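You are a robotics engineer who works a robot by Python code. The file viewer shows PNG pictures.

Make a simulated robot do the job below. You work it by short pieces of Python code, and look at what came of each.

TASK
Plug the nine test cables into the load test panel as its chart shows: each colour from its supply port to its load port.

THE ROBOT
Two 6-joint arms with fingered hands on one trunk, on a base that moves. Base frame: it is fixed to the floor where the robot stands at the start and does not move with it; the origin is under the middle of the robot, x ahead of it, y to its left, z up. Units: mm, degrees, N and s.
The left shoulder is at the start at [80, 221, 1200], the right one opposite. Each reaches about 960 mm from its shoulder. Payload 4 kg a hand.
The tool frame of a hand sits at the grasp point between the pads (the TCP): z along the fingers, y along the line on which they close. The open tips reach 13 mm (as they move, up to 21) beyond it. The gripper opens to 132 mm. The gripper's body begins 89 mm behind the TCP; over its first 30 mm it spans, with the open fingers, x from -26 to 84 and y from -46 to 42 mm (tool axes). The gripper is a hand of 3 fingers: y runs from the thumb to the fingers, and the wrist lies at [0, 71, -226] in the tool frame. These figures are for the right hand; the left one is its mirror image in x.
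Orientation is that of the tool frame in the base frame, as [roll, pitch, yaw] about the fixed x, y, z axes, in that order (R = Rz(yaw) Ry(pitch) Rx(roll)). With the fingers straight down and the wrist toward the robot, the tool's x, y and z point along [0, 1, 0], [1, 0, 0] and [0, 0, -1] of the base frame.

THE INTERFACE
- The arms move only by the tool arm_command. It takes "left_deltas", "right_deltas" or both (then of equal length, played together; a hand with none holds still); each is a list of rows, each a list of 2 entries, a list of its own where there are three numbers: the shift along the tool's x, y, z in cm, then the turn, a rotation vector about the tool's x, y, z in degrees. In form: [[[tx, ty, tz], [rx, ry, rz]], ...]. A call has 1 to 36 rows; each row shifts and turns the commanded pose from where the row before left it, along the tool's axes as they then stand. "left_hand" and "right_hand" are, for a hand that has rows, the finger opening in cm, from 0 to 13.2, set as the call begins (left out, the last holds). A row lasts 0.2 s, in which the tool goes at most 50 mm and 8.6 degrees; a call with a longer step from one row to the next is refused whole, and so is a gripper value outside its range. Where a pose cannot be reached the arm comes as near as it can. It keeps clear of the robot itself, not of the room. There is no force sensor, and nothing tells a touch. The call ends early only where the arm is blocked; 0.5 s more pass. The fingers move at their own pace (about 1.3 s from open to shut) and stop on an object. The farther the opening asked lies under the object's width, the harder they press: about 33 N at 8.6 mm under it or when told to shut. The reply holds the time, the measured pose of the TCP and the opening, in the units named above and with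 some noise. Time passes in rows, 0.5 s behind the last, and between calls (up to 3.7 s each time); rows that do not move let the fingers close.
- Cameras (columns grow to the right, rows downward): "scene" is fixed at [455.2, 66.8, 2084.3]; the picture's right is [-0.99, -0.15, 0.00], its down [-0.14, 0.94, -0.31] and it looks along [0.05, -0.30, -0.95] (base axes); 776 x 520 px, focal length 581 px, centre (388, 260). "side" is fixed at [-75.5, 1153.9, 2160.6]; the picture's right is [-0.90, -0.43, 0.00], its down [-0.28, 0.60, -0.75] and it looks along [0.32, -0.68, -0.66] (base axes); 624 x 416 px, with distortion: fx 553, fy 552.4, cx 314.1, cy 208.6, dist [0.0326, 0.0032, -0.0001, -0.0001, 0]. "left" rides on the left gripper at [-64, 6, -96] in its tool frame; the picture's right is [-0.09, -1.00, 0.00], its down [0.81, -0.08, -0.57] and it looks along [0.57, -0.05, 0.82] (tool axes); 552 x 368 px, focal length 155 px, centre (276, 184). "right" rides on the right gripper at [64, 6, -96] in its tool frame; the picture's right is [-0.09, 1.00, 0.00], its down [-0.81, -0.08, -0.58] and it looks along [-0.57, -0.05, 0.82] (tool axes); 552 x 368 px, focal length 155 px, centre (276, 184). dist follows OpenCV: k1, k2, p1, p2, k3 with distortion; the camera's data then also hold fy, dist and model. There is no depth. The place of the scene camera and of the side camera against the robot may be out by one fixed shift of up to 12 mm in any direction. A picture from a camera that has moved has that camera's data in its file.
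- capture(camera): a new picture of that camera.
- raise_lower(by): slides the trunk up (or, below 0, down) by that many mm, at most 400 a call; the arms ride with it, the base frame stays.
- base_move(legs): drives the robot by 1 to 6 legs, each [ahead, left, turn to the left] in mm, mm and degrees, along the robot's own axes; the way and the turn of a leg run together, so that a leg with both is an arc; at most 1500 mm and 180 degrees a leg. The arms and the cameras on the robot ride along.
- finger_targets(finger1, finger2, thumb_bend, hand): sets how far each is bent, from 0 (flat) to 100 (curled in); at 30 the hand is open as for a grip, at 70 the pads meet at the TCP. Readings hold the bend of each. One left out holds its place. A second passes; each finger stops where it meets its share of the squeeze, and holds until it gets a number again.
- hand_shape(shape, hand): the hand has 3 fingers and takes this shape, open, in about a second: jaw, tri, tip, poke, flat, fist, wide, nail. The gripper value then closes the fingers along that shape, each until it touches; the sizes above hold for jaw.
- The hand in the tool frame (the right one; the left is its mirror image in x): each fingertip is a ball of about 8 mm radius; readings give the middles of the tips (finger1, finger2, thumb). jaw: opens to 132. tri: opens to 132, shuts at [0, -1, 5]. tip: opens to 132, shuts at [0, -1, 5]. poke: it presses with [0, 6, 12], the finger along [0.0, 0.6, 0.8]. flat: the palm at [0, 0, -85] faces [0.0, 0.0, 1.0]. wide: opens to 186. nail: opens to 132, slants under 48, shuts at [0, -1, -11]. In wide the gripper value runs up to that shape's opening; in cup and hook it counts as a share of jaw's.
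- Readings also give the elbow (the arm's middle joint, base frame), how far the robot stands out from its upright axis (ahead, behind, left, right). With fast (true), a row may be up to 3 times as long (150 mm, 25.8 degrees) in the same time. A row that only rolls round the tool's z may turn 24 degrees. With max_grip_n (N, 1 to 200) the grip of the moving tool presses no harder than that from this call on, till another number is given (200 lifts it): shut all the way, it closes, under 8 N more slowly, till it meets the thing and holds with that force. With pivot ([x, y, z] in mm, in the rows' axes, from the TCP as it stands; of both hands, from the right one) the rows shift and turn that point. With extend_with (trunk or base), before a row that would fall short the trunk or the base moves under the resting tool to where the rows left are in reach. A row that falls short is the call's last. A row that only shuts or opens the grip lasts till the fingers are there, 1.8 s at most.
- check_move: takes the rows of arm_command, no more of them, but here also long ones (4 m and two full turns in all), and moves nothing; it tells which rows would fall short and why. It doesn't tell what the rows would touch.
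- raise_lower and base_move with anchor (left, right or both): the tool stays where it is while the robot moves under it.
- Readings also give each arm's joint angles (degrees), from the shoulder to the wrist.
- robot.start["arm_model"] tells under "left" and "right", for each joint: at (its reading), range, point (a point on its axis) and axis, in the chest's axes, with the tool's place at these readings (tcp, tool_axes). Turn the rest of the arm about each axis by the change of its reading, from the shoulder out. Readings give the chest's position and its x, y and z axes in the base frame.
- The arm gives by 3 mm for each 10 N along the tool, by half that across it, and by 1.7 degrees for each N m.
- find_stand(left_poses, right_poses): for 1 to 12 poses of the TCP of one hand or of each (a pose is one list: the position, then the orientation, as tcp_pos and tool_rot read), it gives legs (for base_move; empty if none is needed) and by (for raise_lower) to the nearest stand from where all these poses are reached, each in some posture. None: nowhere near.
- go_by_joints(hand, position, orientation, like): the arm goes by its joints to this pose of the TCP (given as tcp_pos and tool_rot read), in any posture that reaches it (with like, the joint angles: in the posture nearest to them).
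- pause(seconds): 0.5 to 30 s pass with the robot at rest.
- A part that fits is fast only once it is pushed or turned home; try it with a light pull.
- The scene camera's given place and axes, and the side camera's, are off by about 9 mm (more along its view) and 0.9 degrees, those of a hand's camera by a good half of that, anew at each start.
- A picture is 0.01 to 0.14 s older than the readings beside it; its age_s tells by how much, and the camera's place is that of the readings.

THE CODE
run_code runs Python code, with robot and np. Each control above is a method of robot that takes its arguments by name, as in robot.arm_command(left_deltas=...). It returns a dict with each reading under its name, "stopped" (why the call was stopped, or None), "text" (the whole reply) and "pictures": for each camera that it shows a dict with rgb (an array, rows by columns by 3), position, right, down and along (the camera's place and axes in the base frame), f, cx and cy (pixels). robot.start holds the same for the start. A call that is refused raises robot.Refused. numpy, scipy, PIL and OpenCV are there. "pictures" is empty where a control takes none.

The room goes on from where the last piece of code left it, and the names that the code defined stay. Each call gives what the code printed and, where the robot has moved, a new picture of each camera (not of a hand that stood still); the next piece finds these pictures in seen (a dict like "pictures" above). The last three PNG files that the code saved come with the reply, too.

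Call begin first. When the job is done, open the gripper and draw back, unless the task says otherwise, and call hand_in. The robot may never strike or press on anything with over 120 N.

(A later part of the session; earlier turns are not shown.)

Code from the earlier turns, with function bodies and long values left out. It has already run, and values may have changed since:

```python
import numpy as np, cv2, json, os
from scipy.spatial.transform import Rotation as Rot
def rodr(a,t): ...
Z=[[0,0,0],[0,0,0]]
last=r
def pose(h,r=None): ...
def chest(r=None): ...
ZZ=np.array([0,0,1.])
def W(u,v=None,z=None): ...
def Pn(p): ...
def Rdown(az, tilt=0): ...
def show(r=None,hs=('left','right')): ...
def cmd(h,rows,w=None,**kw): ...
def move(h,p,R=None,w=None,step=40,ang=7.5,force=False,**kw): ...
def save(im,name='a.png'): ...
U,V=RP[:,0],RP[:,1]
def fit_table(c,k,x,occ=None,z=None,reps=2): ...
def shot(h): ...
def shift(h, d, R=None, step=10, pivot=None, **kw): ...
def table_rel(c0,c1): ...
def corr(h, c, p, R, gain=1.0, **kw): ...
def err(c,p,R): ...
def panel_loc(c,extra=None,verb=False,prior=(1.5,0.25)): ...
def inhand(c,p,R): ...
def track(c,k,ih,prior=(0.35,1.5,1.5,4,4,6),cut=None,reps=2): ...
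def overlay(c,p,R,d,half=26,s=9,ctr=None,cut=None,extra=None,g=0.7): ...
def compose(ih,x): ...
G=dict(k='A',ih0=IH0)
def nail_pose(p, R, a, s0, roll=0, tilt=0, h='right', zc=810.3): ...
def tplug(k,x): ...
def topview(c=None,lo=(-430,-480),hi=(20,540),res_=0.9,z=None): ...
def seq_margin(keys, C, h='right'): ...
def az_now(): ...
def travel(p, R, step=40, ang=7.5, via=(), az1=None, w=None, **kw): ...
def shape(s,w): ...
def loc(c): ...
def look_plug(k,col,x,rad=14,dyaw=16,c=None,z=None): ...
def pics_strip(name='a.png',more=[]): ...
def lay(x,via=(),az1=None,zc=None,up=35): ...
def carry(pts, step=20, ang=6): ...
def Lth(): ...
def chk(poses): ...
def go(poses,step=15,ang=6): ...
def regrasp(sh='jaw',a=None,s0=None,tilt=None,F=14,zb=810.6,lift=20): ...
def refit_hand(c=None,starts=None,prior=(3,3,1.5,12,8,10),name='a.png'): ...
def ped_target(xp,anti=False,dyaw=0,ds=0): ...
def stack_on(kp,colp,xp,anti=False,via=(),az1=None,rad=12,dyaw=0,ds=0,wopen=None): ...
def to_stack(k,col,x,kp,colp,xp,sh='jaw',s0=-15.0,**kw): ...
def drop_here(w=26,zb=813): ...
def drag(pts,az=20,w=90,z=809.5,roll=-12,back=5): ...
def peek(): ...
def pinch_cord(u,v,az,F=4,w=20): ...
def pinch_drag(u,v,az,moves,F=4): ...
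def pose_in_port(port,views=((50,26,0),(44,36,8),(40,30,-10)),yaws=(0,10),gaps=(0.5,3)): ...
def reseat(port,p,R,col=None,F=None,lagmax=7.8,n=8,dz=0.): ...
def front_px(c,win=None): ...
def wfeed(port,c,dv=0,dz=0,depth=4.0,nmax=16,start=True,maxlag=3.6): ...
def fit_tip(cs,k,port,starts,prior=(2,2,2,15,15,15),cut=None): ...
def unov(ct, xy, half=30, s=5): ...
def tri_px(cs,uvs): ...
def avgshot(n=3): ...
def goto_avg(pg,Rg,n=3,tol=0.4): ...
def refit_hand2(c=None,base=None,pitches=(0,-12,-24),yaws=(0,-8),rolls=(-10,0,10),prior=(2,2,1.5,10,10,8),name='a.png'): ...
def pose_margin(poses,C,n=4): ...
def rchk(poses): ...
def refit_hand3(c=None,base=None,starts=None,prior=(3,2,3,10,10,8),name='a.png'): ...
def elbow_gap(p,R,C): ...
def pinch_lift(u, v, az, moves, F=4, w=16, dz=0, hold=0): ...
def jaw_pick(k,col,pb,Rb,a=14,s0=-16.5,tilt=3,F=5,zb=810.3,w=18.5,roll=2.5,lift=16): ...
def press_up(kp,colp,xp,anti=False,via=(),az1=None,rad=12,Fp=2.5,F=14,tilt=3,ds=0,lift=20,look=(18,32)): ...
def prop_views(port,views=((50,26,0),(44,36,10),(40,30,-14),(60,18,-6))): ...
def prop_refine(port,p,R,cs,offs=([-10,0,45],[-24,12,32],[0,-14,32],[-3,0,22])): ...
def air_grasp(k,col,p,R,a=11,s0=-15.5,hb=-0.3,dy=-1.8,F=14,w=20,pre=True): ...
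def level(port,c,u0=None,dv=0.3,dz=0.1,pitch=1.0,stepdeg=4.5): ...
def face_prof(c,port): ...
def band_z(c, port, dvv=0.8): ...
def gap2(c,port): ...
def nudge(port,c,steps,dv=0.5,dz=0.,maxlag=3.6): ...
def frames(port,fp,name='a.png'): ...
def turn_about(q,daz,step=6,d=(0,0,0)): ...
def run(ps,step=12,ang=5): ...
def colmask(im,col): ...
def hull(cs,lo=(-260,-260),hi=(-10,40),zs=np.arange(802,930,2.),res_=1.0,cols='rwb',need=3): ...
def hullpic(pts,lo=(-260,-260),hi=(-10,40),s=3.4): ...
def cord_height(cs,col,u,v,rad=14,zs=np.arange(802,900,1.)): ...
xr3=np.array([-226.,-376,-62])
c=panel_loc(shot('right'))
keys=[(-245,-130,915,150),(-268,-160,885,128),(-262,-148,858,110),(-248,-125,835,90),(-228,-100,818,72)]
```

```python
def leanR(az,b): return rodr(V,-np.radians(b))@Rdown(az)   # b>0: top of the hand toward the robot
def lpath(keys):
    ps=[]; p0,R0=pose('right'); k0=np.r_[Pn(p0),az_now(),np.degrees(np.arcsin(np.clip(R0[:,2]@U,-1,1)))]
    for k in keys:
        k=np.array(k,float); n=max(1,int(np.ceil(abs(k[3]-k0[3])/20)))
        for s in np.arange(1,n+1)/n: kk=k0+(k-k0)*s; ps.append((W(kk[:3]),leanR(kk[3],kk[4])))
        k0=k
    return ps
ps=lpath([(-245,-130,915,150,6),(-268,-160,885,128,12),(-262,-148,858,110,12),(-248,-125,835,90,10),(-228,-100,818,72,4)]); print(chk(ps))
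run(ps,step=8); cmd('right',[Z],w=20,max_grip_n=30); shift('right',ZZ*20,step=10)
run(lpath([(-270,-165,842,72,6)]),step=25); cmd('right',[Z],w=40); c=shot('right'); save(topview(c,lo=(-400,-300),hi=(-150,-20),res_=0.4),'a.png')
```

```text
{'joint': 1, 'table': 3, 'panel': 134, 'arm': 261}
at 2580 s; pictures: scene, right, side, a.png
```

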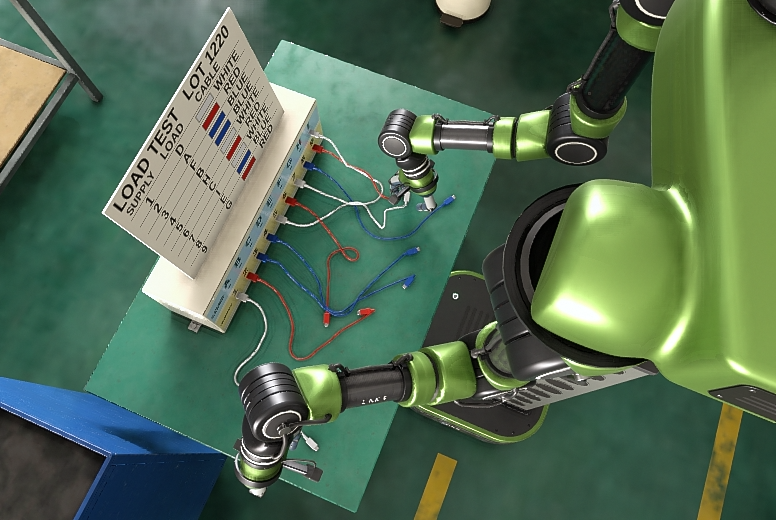

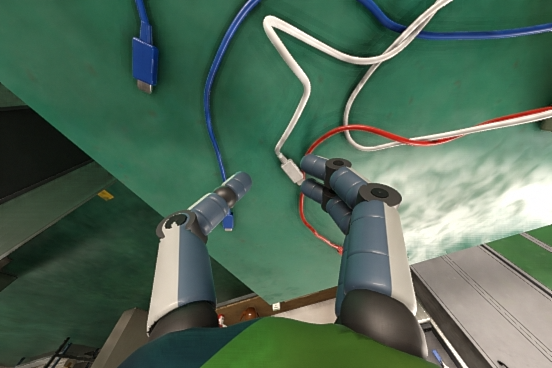

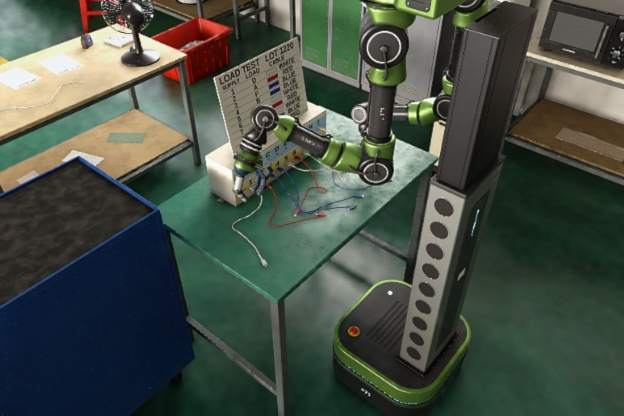

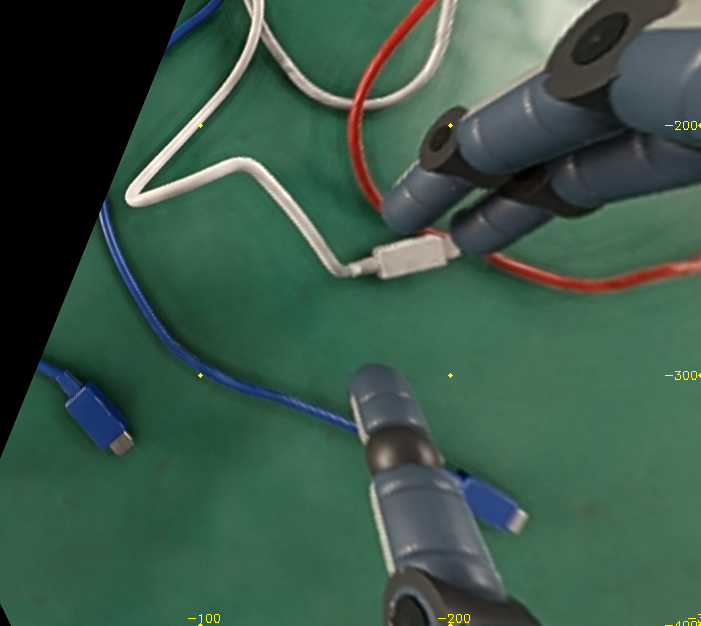

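```python
xw1=np.array([-249.,-197,-78]); cmd('right',[Z],w=24)
run(lpath([(-280,-250,842,100,6),(-240,-350,850,132,0)]),step=25)
c,xr3,s_,e=look_plug('C','r',xr3); print(xr3,s_,e)
jaw_pick('C','r',*tplug('C',xr3),a=11,s0=-15,tilt=0,roll=0,lift=12); pics_strip()
```

```text
[-223.47 -373.93  -70.68] 1.2797737 0.6838062241136594
seen [-0.95  0.98  0.02 -1.42 -0.91  0.19] 0.6
z -0.6 [ 0.95  0.65 -0.74] balls [-36.87  13.39   6.   -13.21  18.57   7.63 -17.68 -18.53   8.7 ]
w 2.8 1.4 fit [ 0.39 -0.13  1.2   5.26 -1.26 -6.48] 0.9 balls [-35.1    1.21   7.43 -12.4   10.28   6.42 -20.33  -6.04   8.37]
at 2591 s; pictures: scene, right, side, a.png
```

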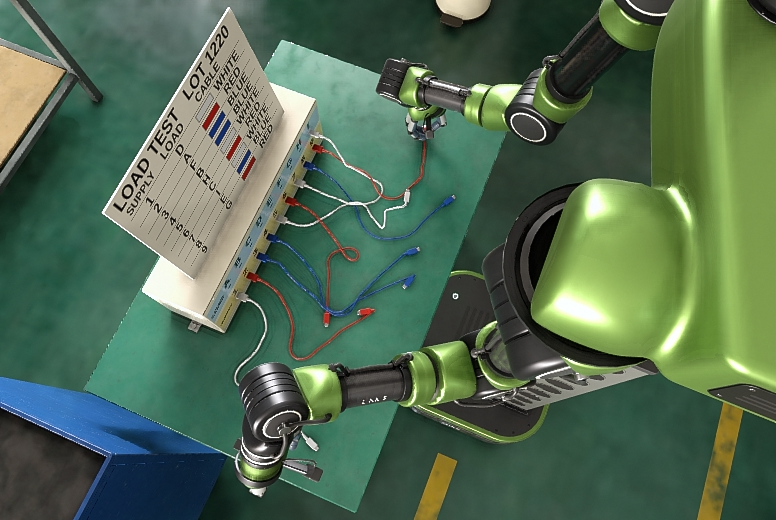

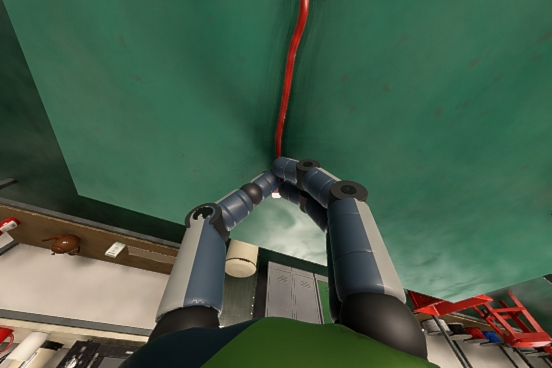

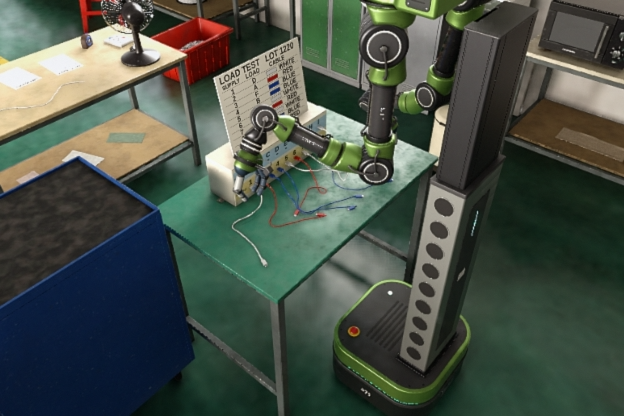

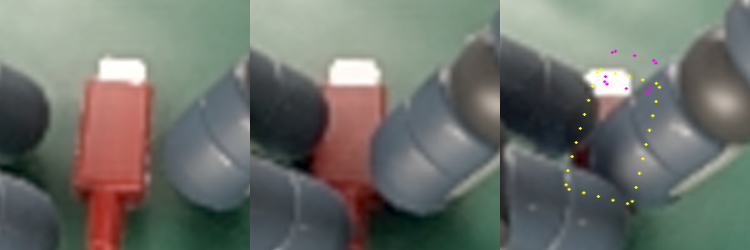

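```python
def weak_pick(k,col,x,front=False,a=16,s0=-13,roll=-2.5,F=5,zc=810.3,pre=1.6,zshape=45,lift=16):
    w=24 if k=='A' else 21
    def gp(x):
        p,R=tplug(k,x)
        if front: return nail_pose(p+R@[-23,0,0],R@rodr([0,0,1],np.pi),0,-5.5,roll,zc=zc)
        return nail_pose(p+R@[0,-1.0,0],R,a,s0,roll,zc=zc)
    pg,Rg=gp(x); p0=pose('right')[0]; zt=max(p0[2],pg[2]+zshape)
    if np.linalg.norm(p0-pg)>40 or last['right_shape']!='nail': travel(pg+[0,0,zshape],Rg,via=[np.r_[p0[:2],zt],np.r_[pg[:2],zt]])
    shape('nail',w+12); move('right',pg+[0,0,20],Rg)
    c0,x,sc,e=look_plug(k,col,x); pg,Rg=gp(x)
    if sc<0.7: raise RuntimeError(f'plug not found {sc} {x}')
    corr('right',c0,pg+[0,0,10],Rg,w=w); c=shot('right'); c1=table_rel(c0,c)
    if 'sd' not in c0: d=(c['tp']-c1['tp'])/2; c1=dict(c1,tp=c1['tp']+d,position=c1['position']+d)
    c0=c1; x,e=fit_table(c0,k,x,reps=1); pg,Rg=gp(x)
    corr('right',c0,pg+[0,0,2.5],Rg); c1=table_rel(c0,shot('right'))
    corr('right',c1,pg+[0,0,-2.2],Rg); c1=table_rel(c0,shot('right')); z2=err(c1,pg,Rg)[2]; up=float(np.clip(z2+2.2-pre,-1,4))
    if abs(up)>0.4: shift('right',[0,0,up]); c1=table_rel(c0,shot('right'))
    if err(c1,pg,Rg)[2]>z2+0.45: shift('right',[0,0,-0.8]); c1=table_rel(c0,shot('right'))
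    x1,e1=fit_table(c1,k,x,reps=1); e_=err(c1,pg,Rg)
    if e_[2]>2.0: raise RuntimeError(f'fingers stand too high {e_}')
    cmd('right',[Z],w=0,max_grip_n=F); w2=last['right_grip_width']; c2=shot('right')
    shift('right',[0,0,lift],step=8); c3=shot('right')
    ih0=inhand(c1,*tplug(k,x1)); G.clear(); G.update(k=k,col=col,ih0=ih0,front=front)
    best=min([track(c3,k,compose(ih0,np.array([0,dy,0,0,0,yw])),prior=(0.7,2,1.5,5,4,8)) for dy,yw in((0,0),(1,7))],key=lambda t:t[2]); ih,e=best[0],best[2]
    xx=np.r_[ih0[1].T@(ih[0]-ih0[0]),np.degrees(Rot.from_matrix(ih0[1].T@ih[1]).as_rotvec())]; G['ih']=G['fit']=ih; G['pics']=[c1,c2,c3]; G['x1']=x1
    print('pick',x1,'sc %.2f'%sc,'z',round(z2,1),e_[:3],'w',w2,last['right_grip_width'],'fit',xx,round(e,2))
    return last['right_grip_width']>(7 if k=='A' else 3.5) and abs(xx[2])<3
cmd('right',[Z],w=24,max_grip_n=30); shift('right',ZZ*15)
ok=weak_pick('C','r',xr3); print(ok); pics_strip()
```

```text
pick [-223.6  -372.08  -65.57] sc 1.30 z 0.8 [0.22 0.61 0.79] w 7.9 6.6 fit [-0.31  0.77 -1.11 -2.98 -1.29  6.84] 0.73
True
at 2602 s; pictures: scene, right, side, a.png
```

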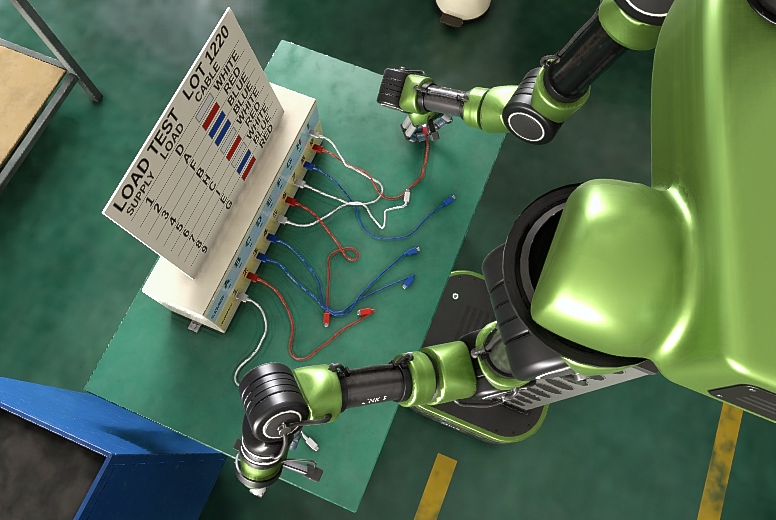

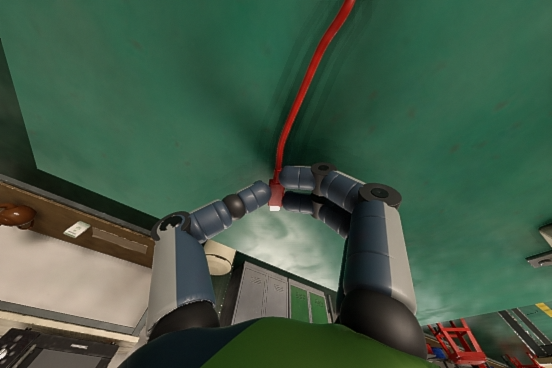

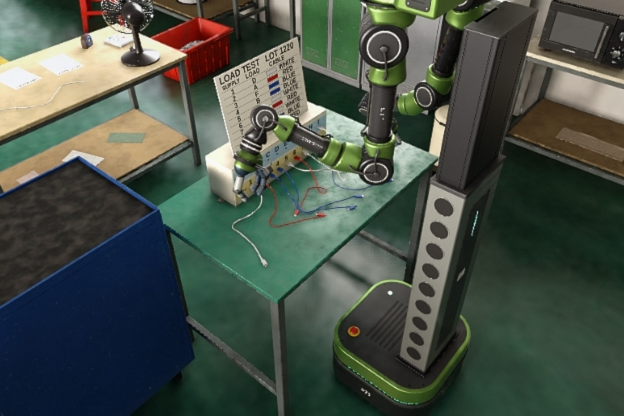

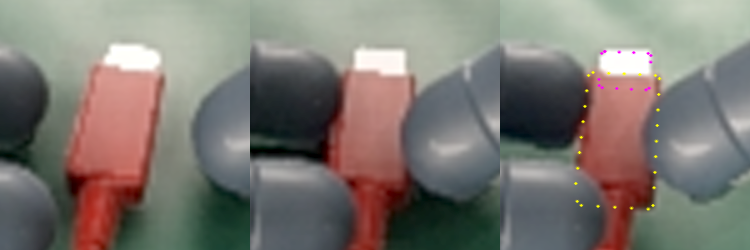

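```python
x=lay([-140,-405,-25],via=[W(-195,-395,815)]); xr3=x
run(lpath([(-215,-260,865,140,0)]),step=25); c=shot('right'); save(topview(c,lo=(-380,-440),hi=(-100,-40),res_=0.45),'a.png')
```

```text
laid [-142.43 -406.22  -32.68] 1.28 0.62
at 2610 s; pictures: scene, right, side, a.png
```

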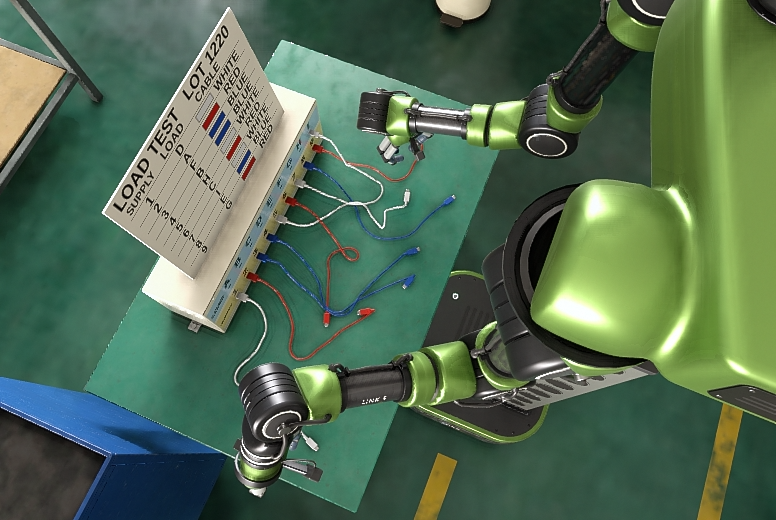

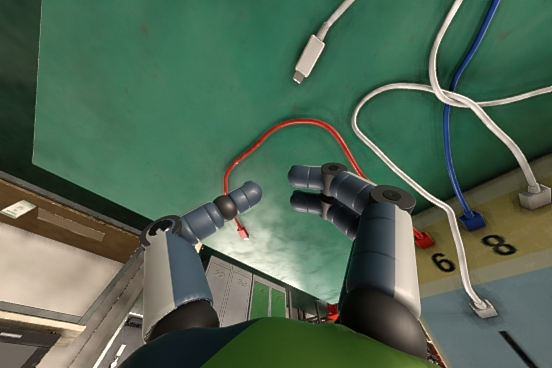

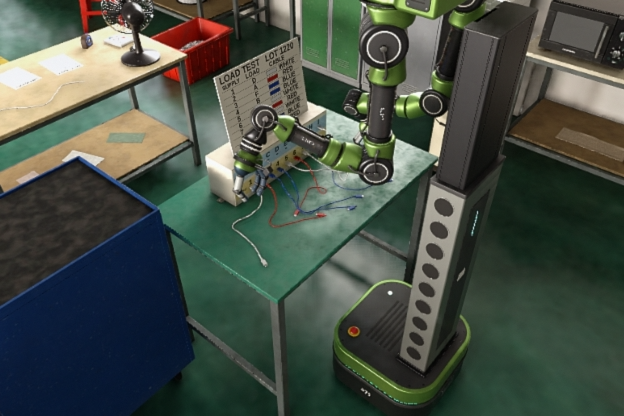

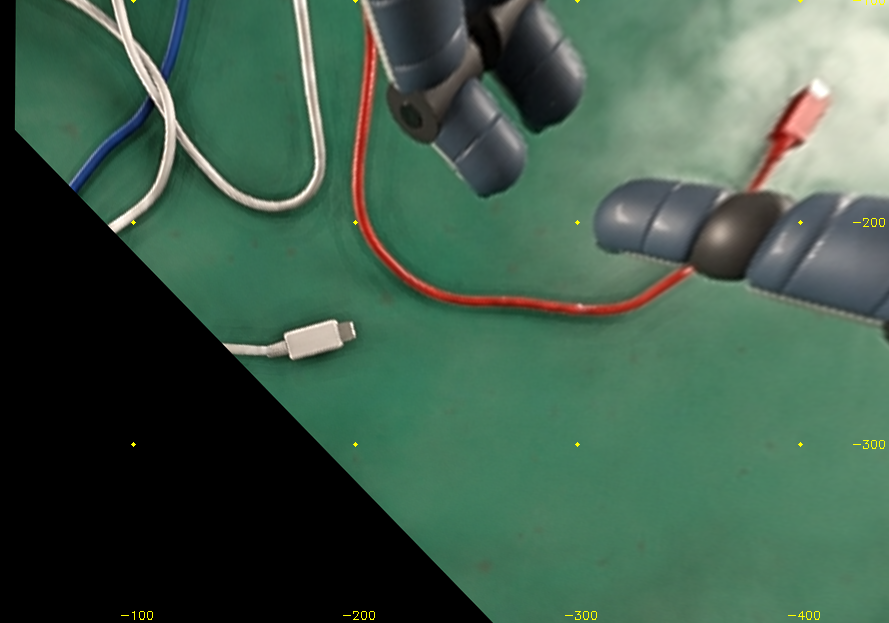

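```python
xw1=np.array([-249.,-192,-77]); run(lpath([(-250,-185,840,120,0)]),step=25)
ok=weak_pick('C','w',xw1,zshape=35); print(ok); pics_strip()
```

```text
pick [-246.98 -194.24  -93.3 ] sc 1.16 z 0.7 [ 0.02 -0.21  1.09] w 0.1 0.1 fit [-0.08  0.47  0.12  0.98  0.46  0.12] 0.63
False
at 2621 s; pictures: scene, right, side, a.png
```

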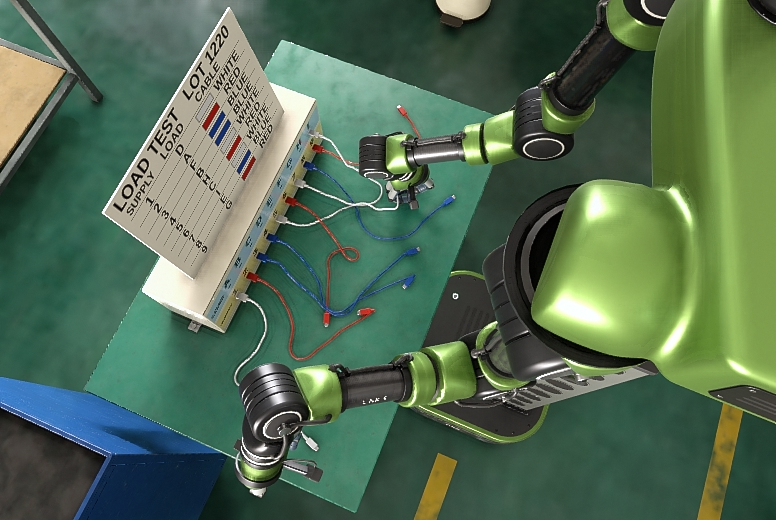

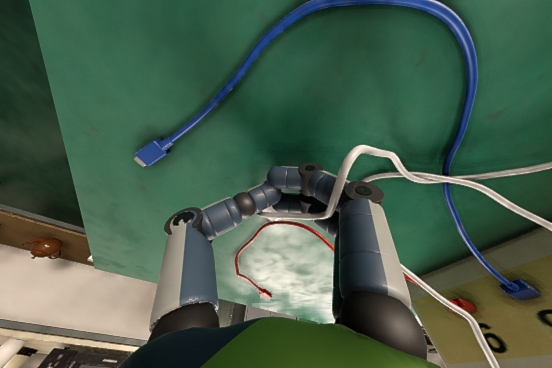

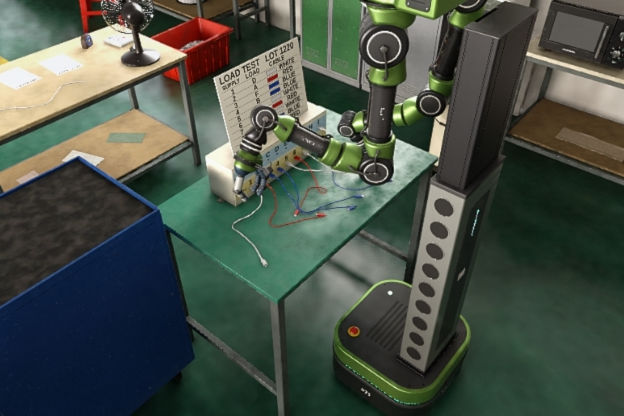

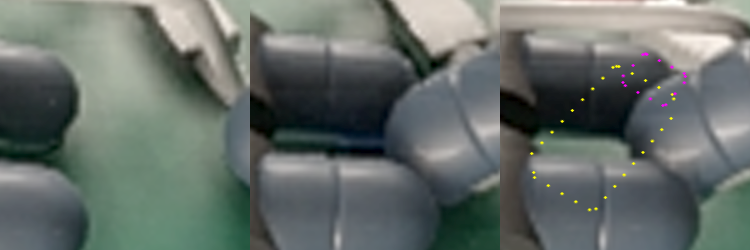

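```python
show(hs=('right',)); shift('right',-U*28+ZZ*16,step=6); cmd('right',[Z],w=50,max_grip_n=30); c1=shot('right'); cmd('right',[Z,Z],w=90); c2=shot('right'); save(np.hstack([c1['rgb'],c2['rgb']]),'a.png')
```

```text
t 2620.9 stopped None base [177.1, -268.3, -15.0] chest [180.2, -270.7, 1585.6]
  right panel [-258.24 -182.62  813.1 ] rot [-178.5, -0.2, 110.4] w 0.1 q [-16.8, 2.4, 0.0, 63.1, -12.5, -104.9, -17.6]
at 2627 s; pictures: scene, right, side, a.png
```

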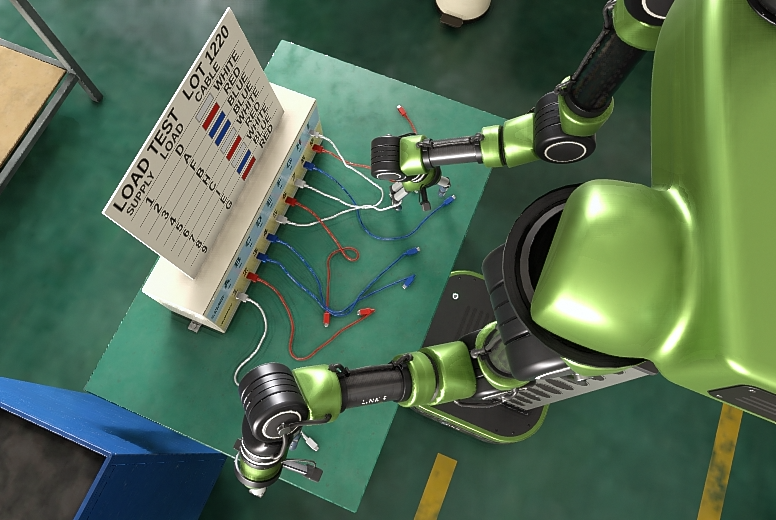

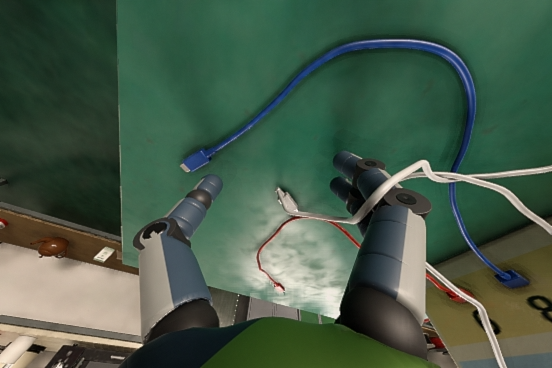

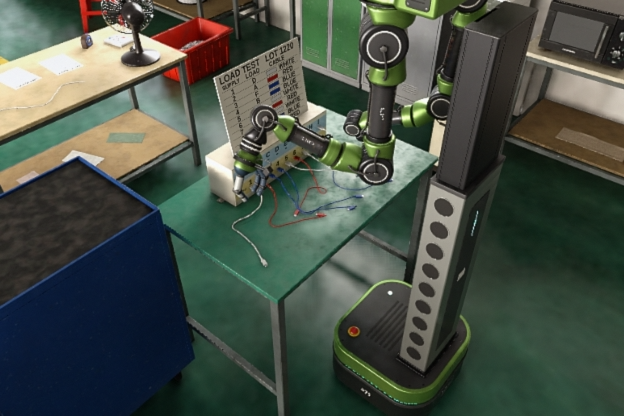

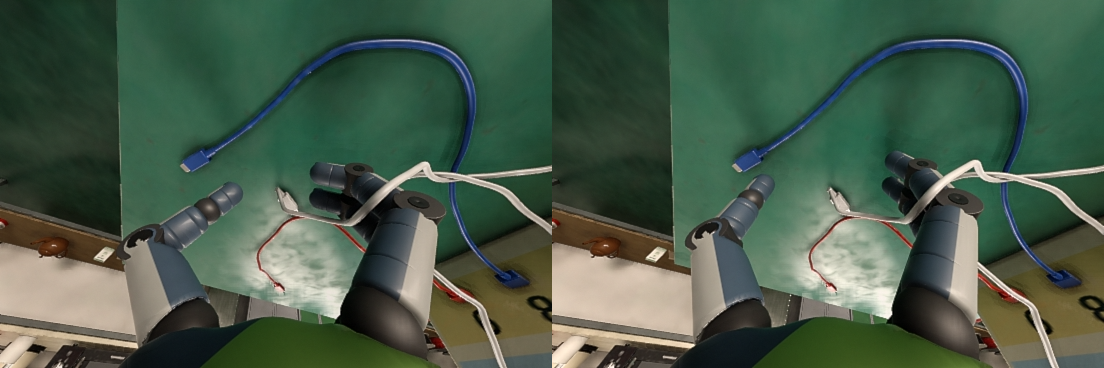

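```python
cmd('right',[Z],w=110); ims=[]; hs=[]
for i in range(3):
    p0,R0=pose('right'); run([(p0+ZZ*25,leanR(az_now()+5,4+4*i))],step=8); c=shot('right'); ims.append(c['rgb']); hs.append(c)
save(np.vstack([np.hstack(ims[:2]),np.hstack([ims[2],ims[2]*0])]),'a.png')
```

```text
at 2632 s; pictures: scene, right, side, a.png
```

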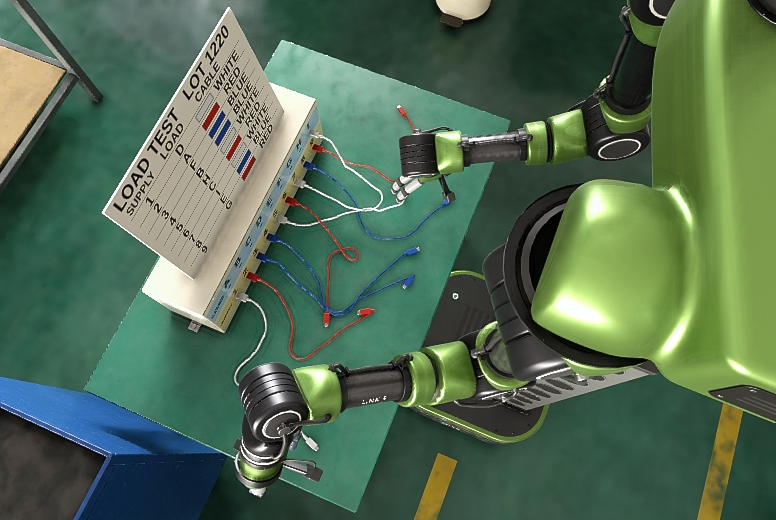

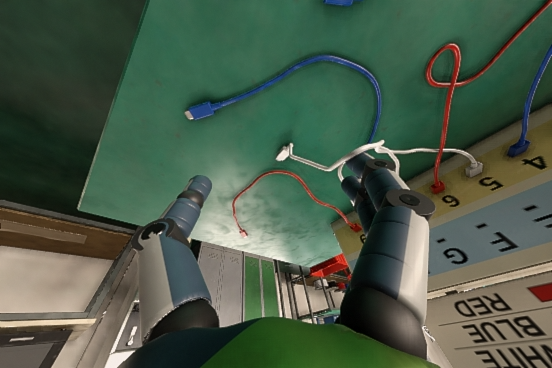

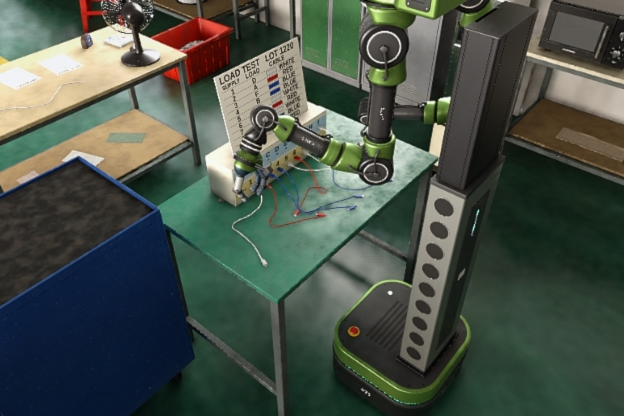

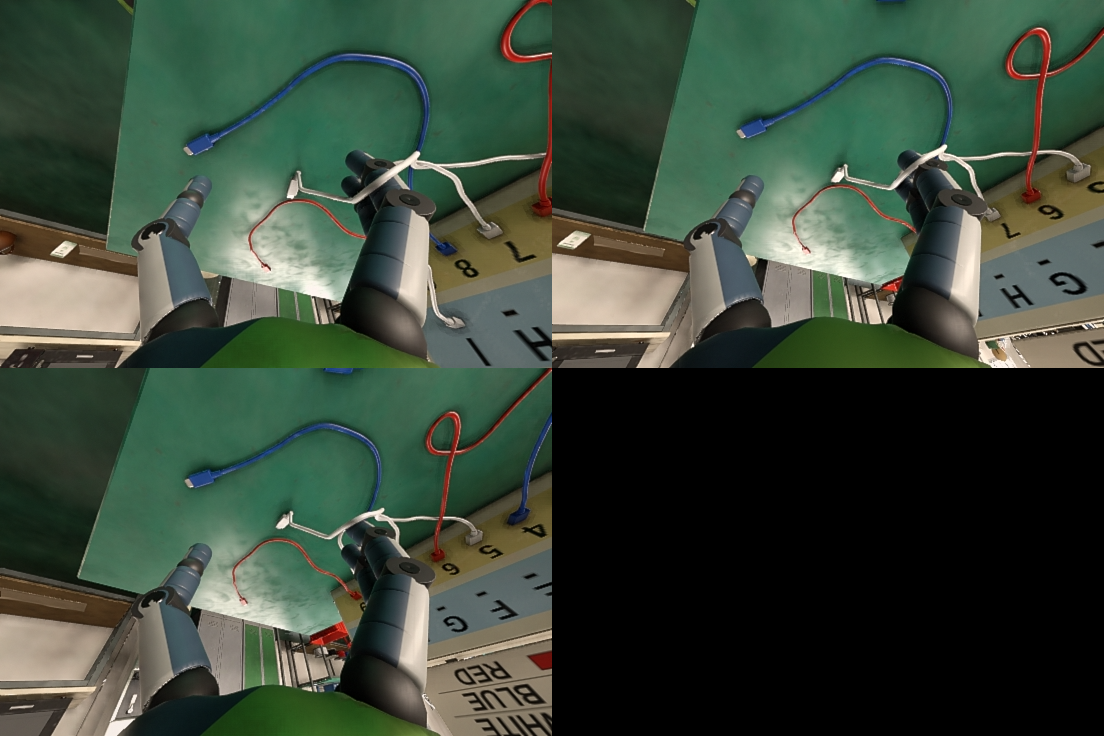

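```python
p0,R0=pose('right'); run([(p0-ZZ*45,R0)],step=8); cmd('right',[Z],w=132); ims=[shot('right')['rgb']]
y=R0[:,1]*[1,1,0]; x_=R0[:,0]*[1,1,0]; shift('right',y*18-x_*22,step=6); ims.append(shot('right')['rgb'])
shift('right',ZZ*25,step=8); ims.append(shot('right')['rgb']); shift('right',ZZ*25,step=8); ims.append(shot('right')['rgb']); show(hs=('right',))
save(np.vstack([np.hstack(ims[:2]),np.hstack(ims[2:])]),'a.png')
```

```text
t 2638.4 stopped None base [177.1, -268.3, -15.0] chest [179.5, -270.8, 1587.1]
  right panel [-257.75 -183.31  907.  ] rot [172.4, 9.4, 124.9] w 131.1 q [-22.8, -12.8, 0.0, 96.6, -22.8, -108.8, -26.9]
at 2638 s; pictures: scene, right, side, a.png
```

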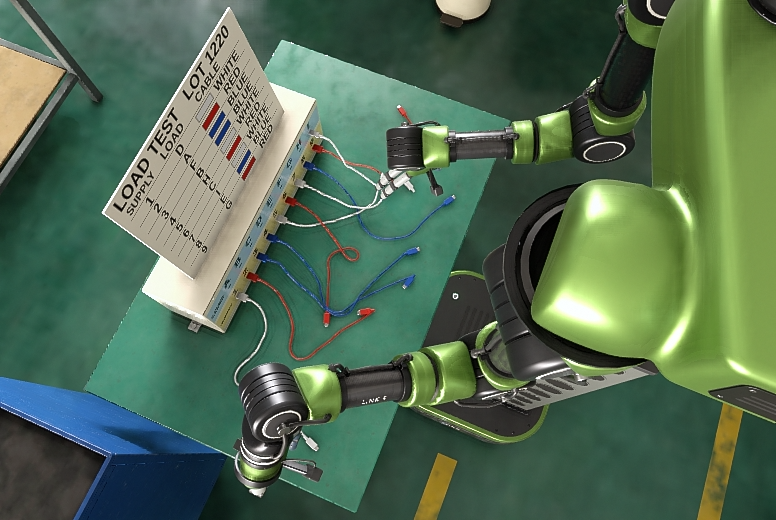

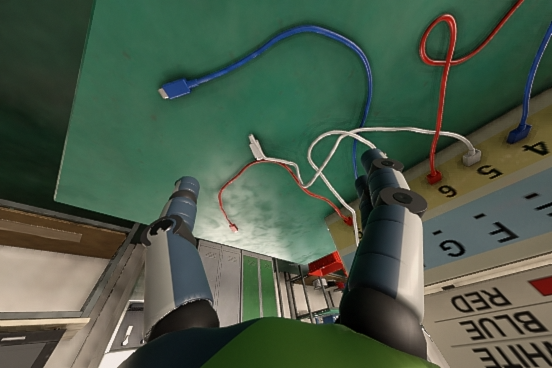

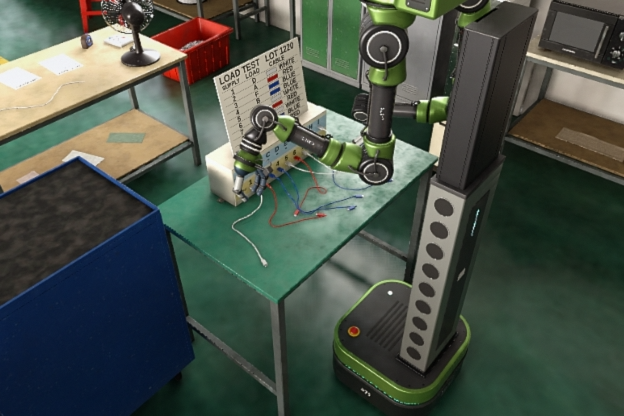

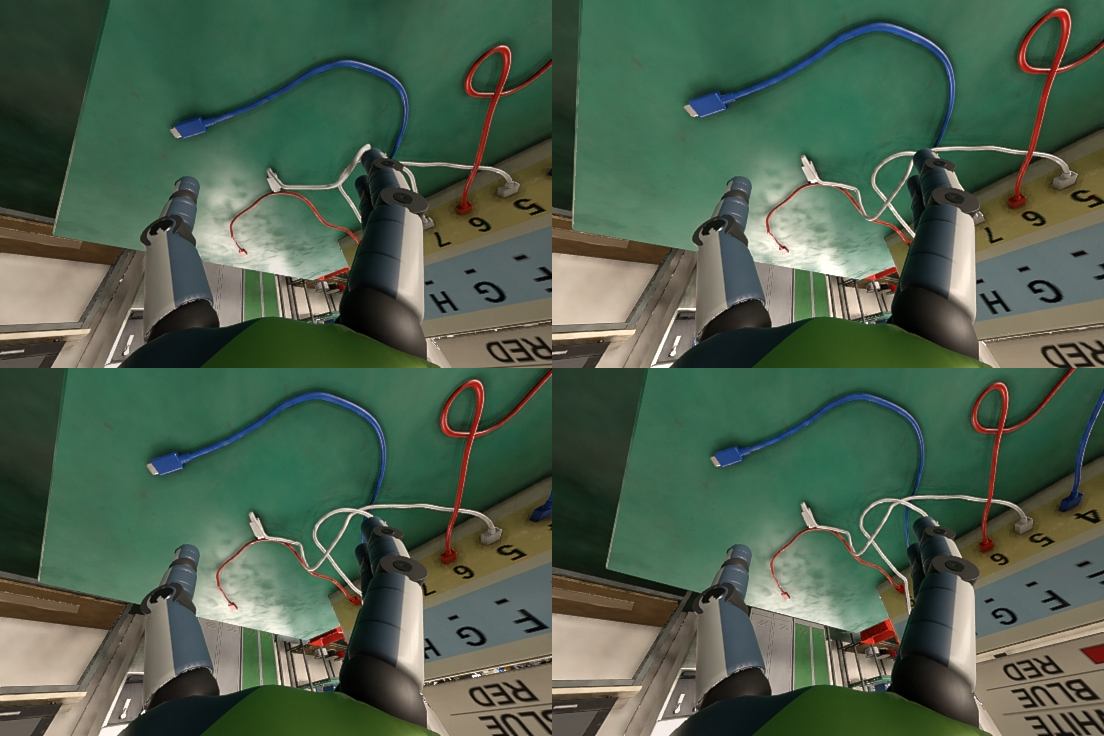

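```python
run(lpath([(-265,-195,935,150,10)]),step=15); cmd('right',[Z],w=60); hs=[]
for k in ((-250,-215,925,150,8),(-215,-205,930,186,0),(-270,-235,925,186,0),(-240,-195,930,225,0)):
    run(lpath([k]),step=25); hs.append(loc(shot('right')))
save(np.vstack([np.hstack([topview(q,lo=(-330,-300),hi=(-110,-90),res_=0.42) for q in hs[i:i+2]]) for i in(0,2)]),'a.png')
```

```text
at 2648 s; pictures: scene, right, side, a.png
```

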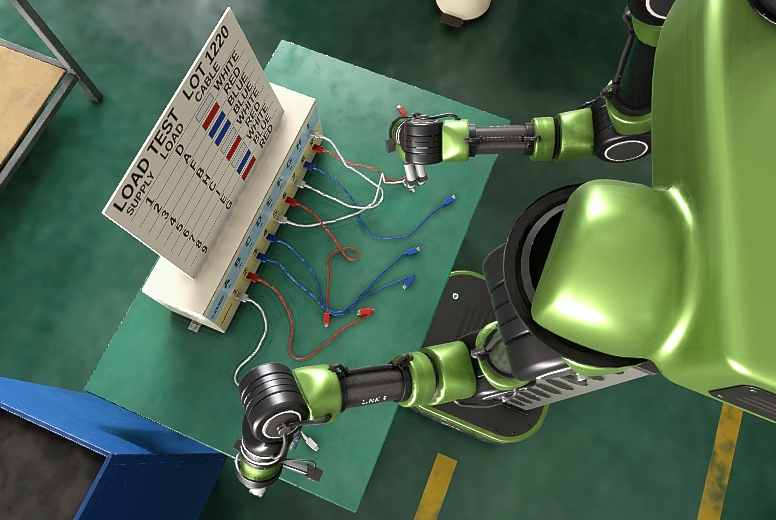

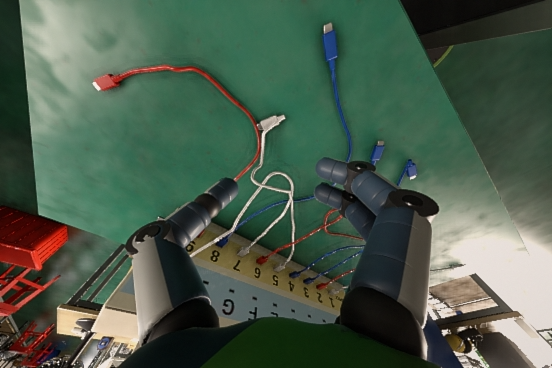

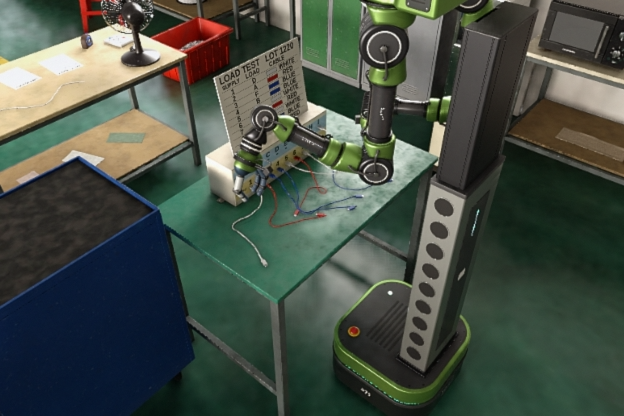

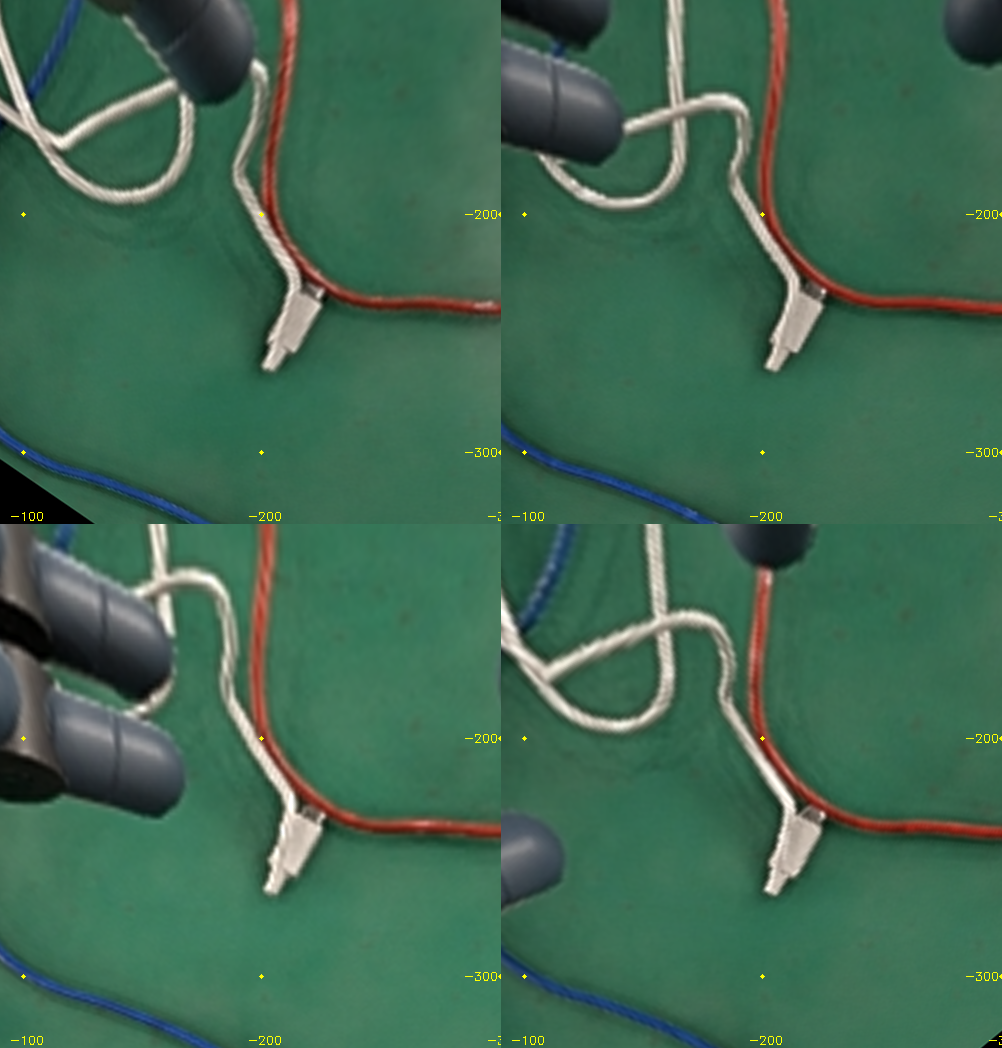

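```python
cmd('right',[Z],w=20); run(lpath([(-262,-208,900,165,4),(-262,-208,850,150,0)]),step=20)
pinch_lift(-258,-205,150,[(0,0,5),(-25,-12,0),(-25,-18,0),(0,0,-5)],w=22)
run(lpath([(-290,-225,885,150,5)]),step=15); cmd('right',[Z],w=50); c=shot('right'); run(lpath([(-255,-195,915,186,0)]),step=25); c2=loc(shot('right'))
save(np.hstack([topview(q,lo=(-370,-300),hi=(-110,-60),res_=0.45) for q in (c,c2)]),'a.png')
```

```text
pinch w 6.3
at 2671 s; pictures: scene, right, side, a.png
```

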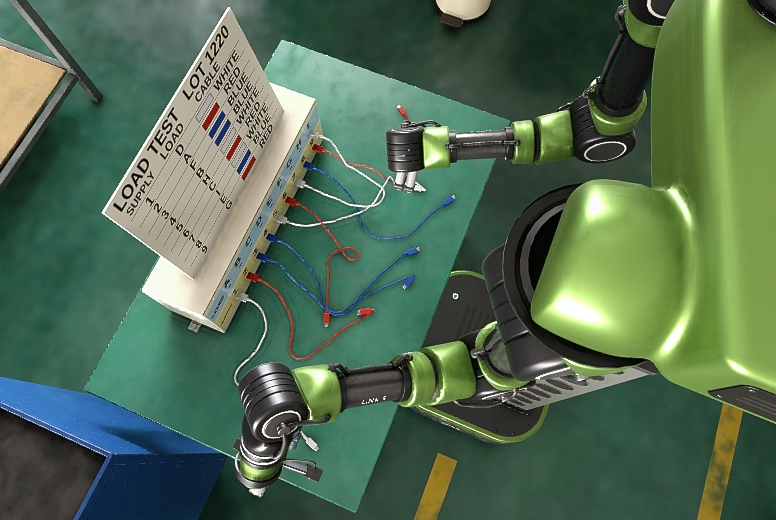

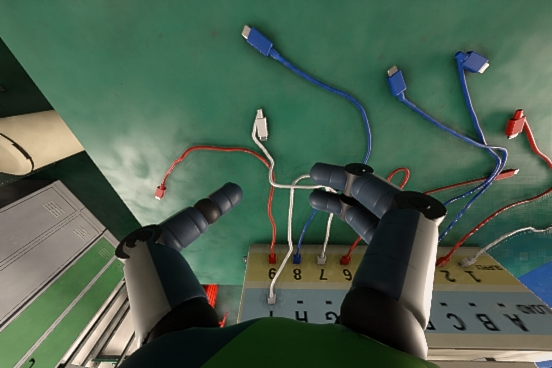

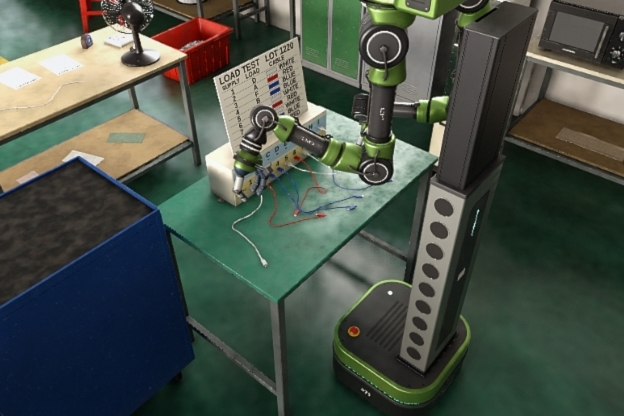

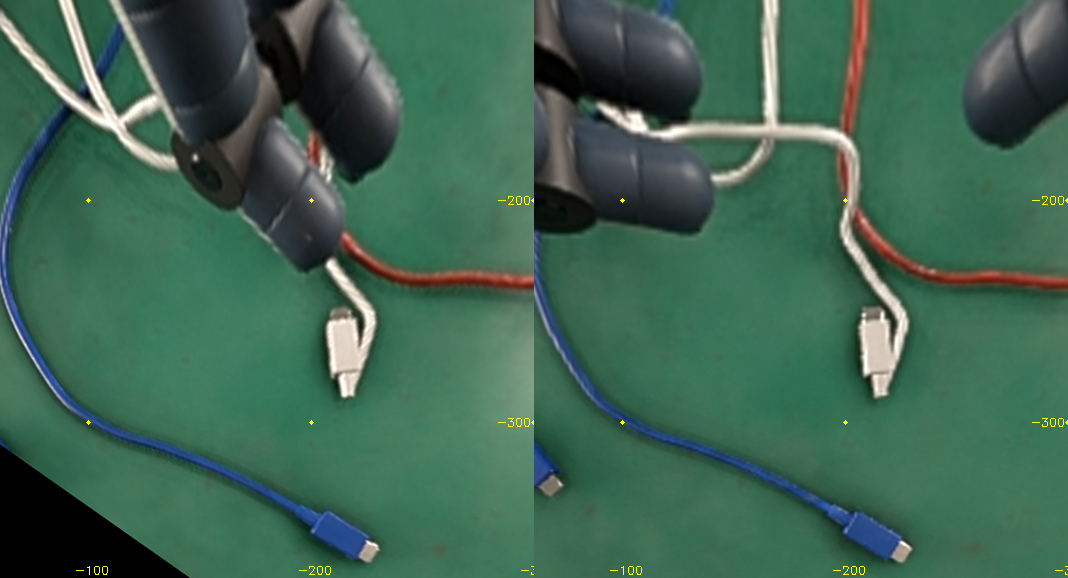

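```python
hs=[c2]
for k in ((-215,-205,915,186,0),(-225,-180,915,225,0),(-235,-230,915,150,8)):
    run(lpath([k]),step=25); hs.append(loc(shot('right')))
for q_ in((-255,-226),(-235,-213),(-215,-201),(-195,-201),(-178,-195),(-172,-170),(-172,-140),(-172,-115),(-150,-163),(-190,-150)): print('w',q_,cord_height(hs,'w',*q_,rad=7,zs=np.arange(802,880,1.)))
for q_ in((-225,-220),(-205,-203),(-180,-198),(-150,-200)): print('r',cord_height(hs,'r',*q_,rad=8))
```

```text
w (-255, -226) (array([-255.3, -225. ,  802. ]), 3, 1.02)
w (-235, -213) (array([-235.8, -211.9,  807. ]), 35, 1.02)
w (-215, -201) (array([-215.6, -200.8,  805. ]), 13, 0.99)
w (-195, -201) (array([-198., -200.,  830.]), 42, 0.96)
w (-178, -195) (array([-177.9, -194.9,  810. ]), 80, 0.39)
w (-172, -170) (array([-172. , -170.7,  841. ]), 3, 1.03)
w (-172, -140) (array([-173.3, -139.6,  808. ]), 95, 0.44)
w (-172, -115) (array([-176.5, -112.6,  814. ]), 82, 1.02)
w (-150, -163) (array([-150.1, -166.9,  822. ]), 0, 0.87)
w (-190, -150) (array([-191.9, -149.9,  835. ]), 88, 0.94)
r (array([-225.7, -219.3,  808. ]), 53, 0.97)
r (array([-209.3, -206.2,  802. ]), 29, 0.79)
r (array([-179.7, -200.8,  833. ]), 172, 0.93)
r (array([-150.3, -203.7,  824. ]), 173, 0.95)
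at 2678 s; pictures: scene, right, side
```

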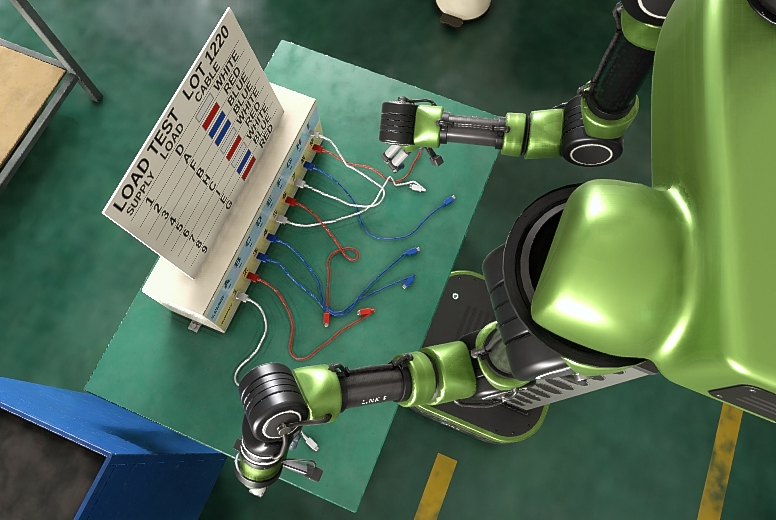

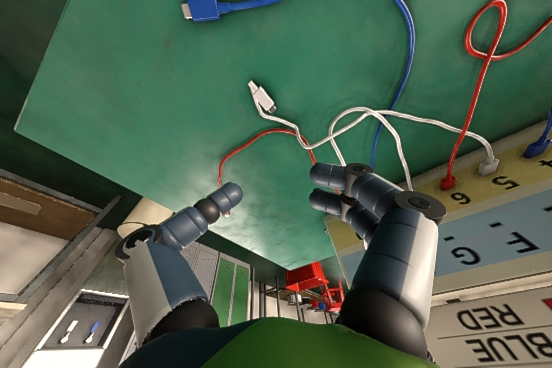

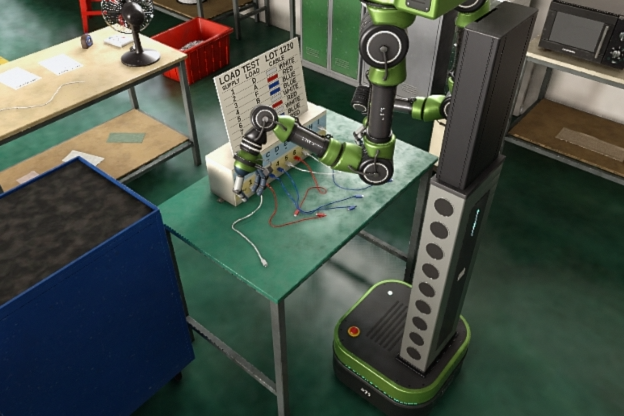

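```python
run(lpath([(-200,-330,900,155,5),(-160,-400,860,163,0)]),step=25)
ok=weak_pick('C','r',xr3); print(ok)
if ok:
    xr3=lay([-55,-405,0],via=[W(-100,-415,815)])
    run(lpath([(-100,-380,880,186,0),(-215,-225,900,186,0)]),step=25); cmd('right',[Z],w=50); c=loc(shot('right')); save(topview(c,lo=(-330,-330),hi=(-110,-90),res_=0.4),'a.png')
```

```text
pick [-142.44 -406.08  -34.78] sc 1.27 z 0.6 [0.38 0.04 1.15] w 7.5 9.5 fit [ 0.45 -0.85 -0.75 -1.64 -1.89 -0.45] 0.96
True
laid [ -59.46 -407.14   -8.62] 1.27 0.68
at 2702 s; pictures: scene, right, side, a.png
```

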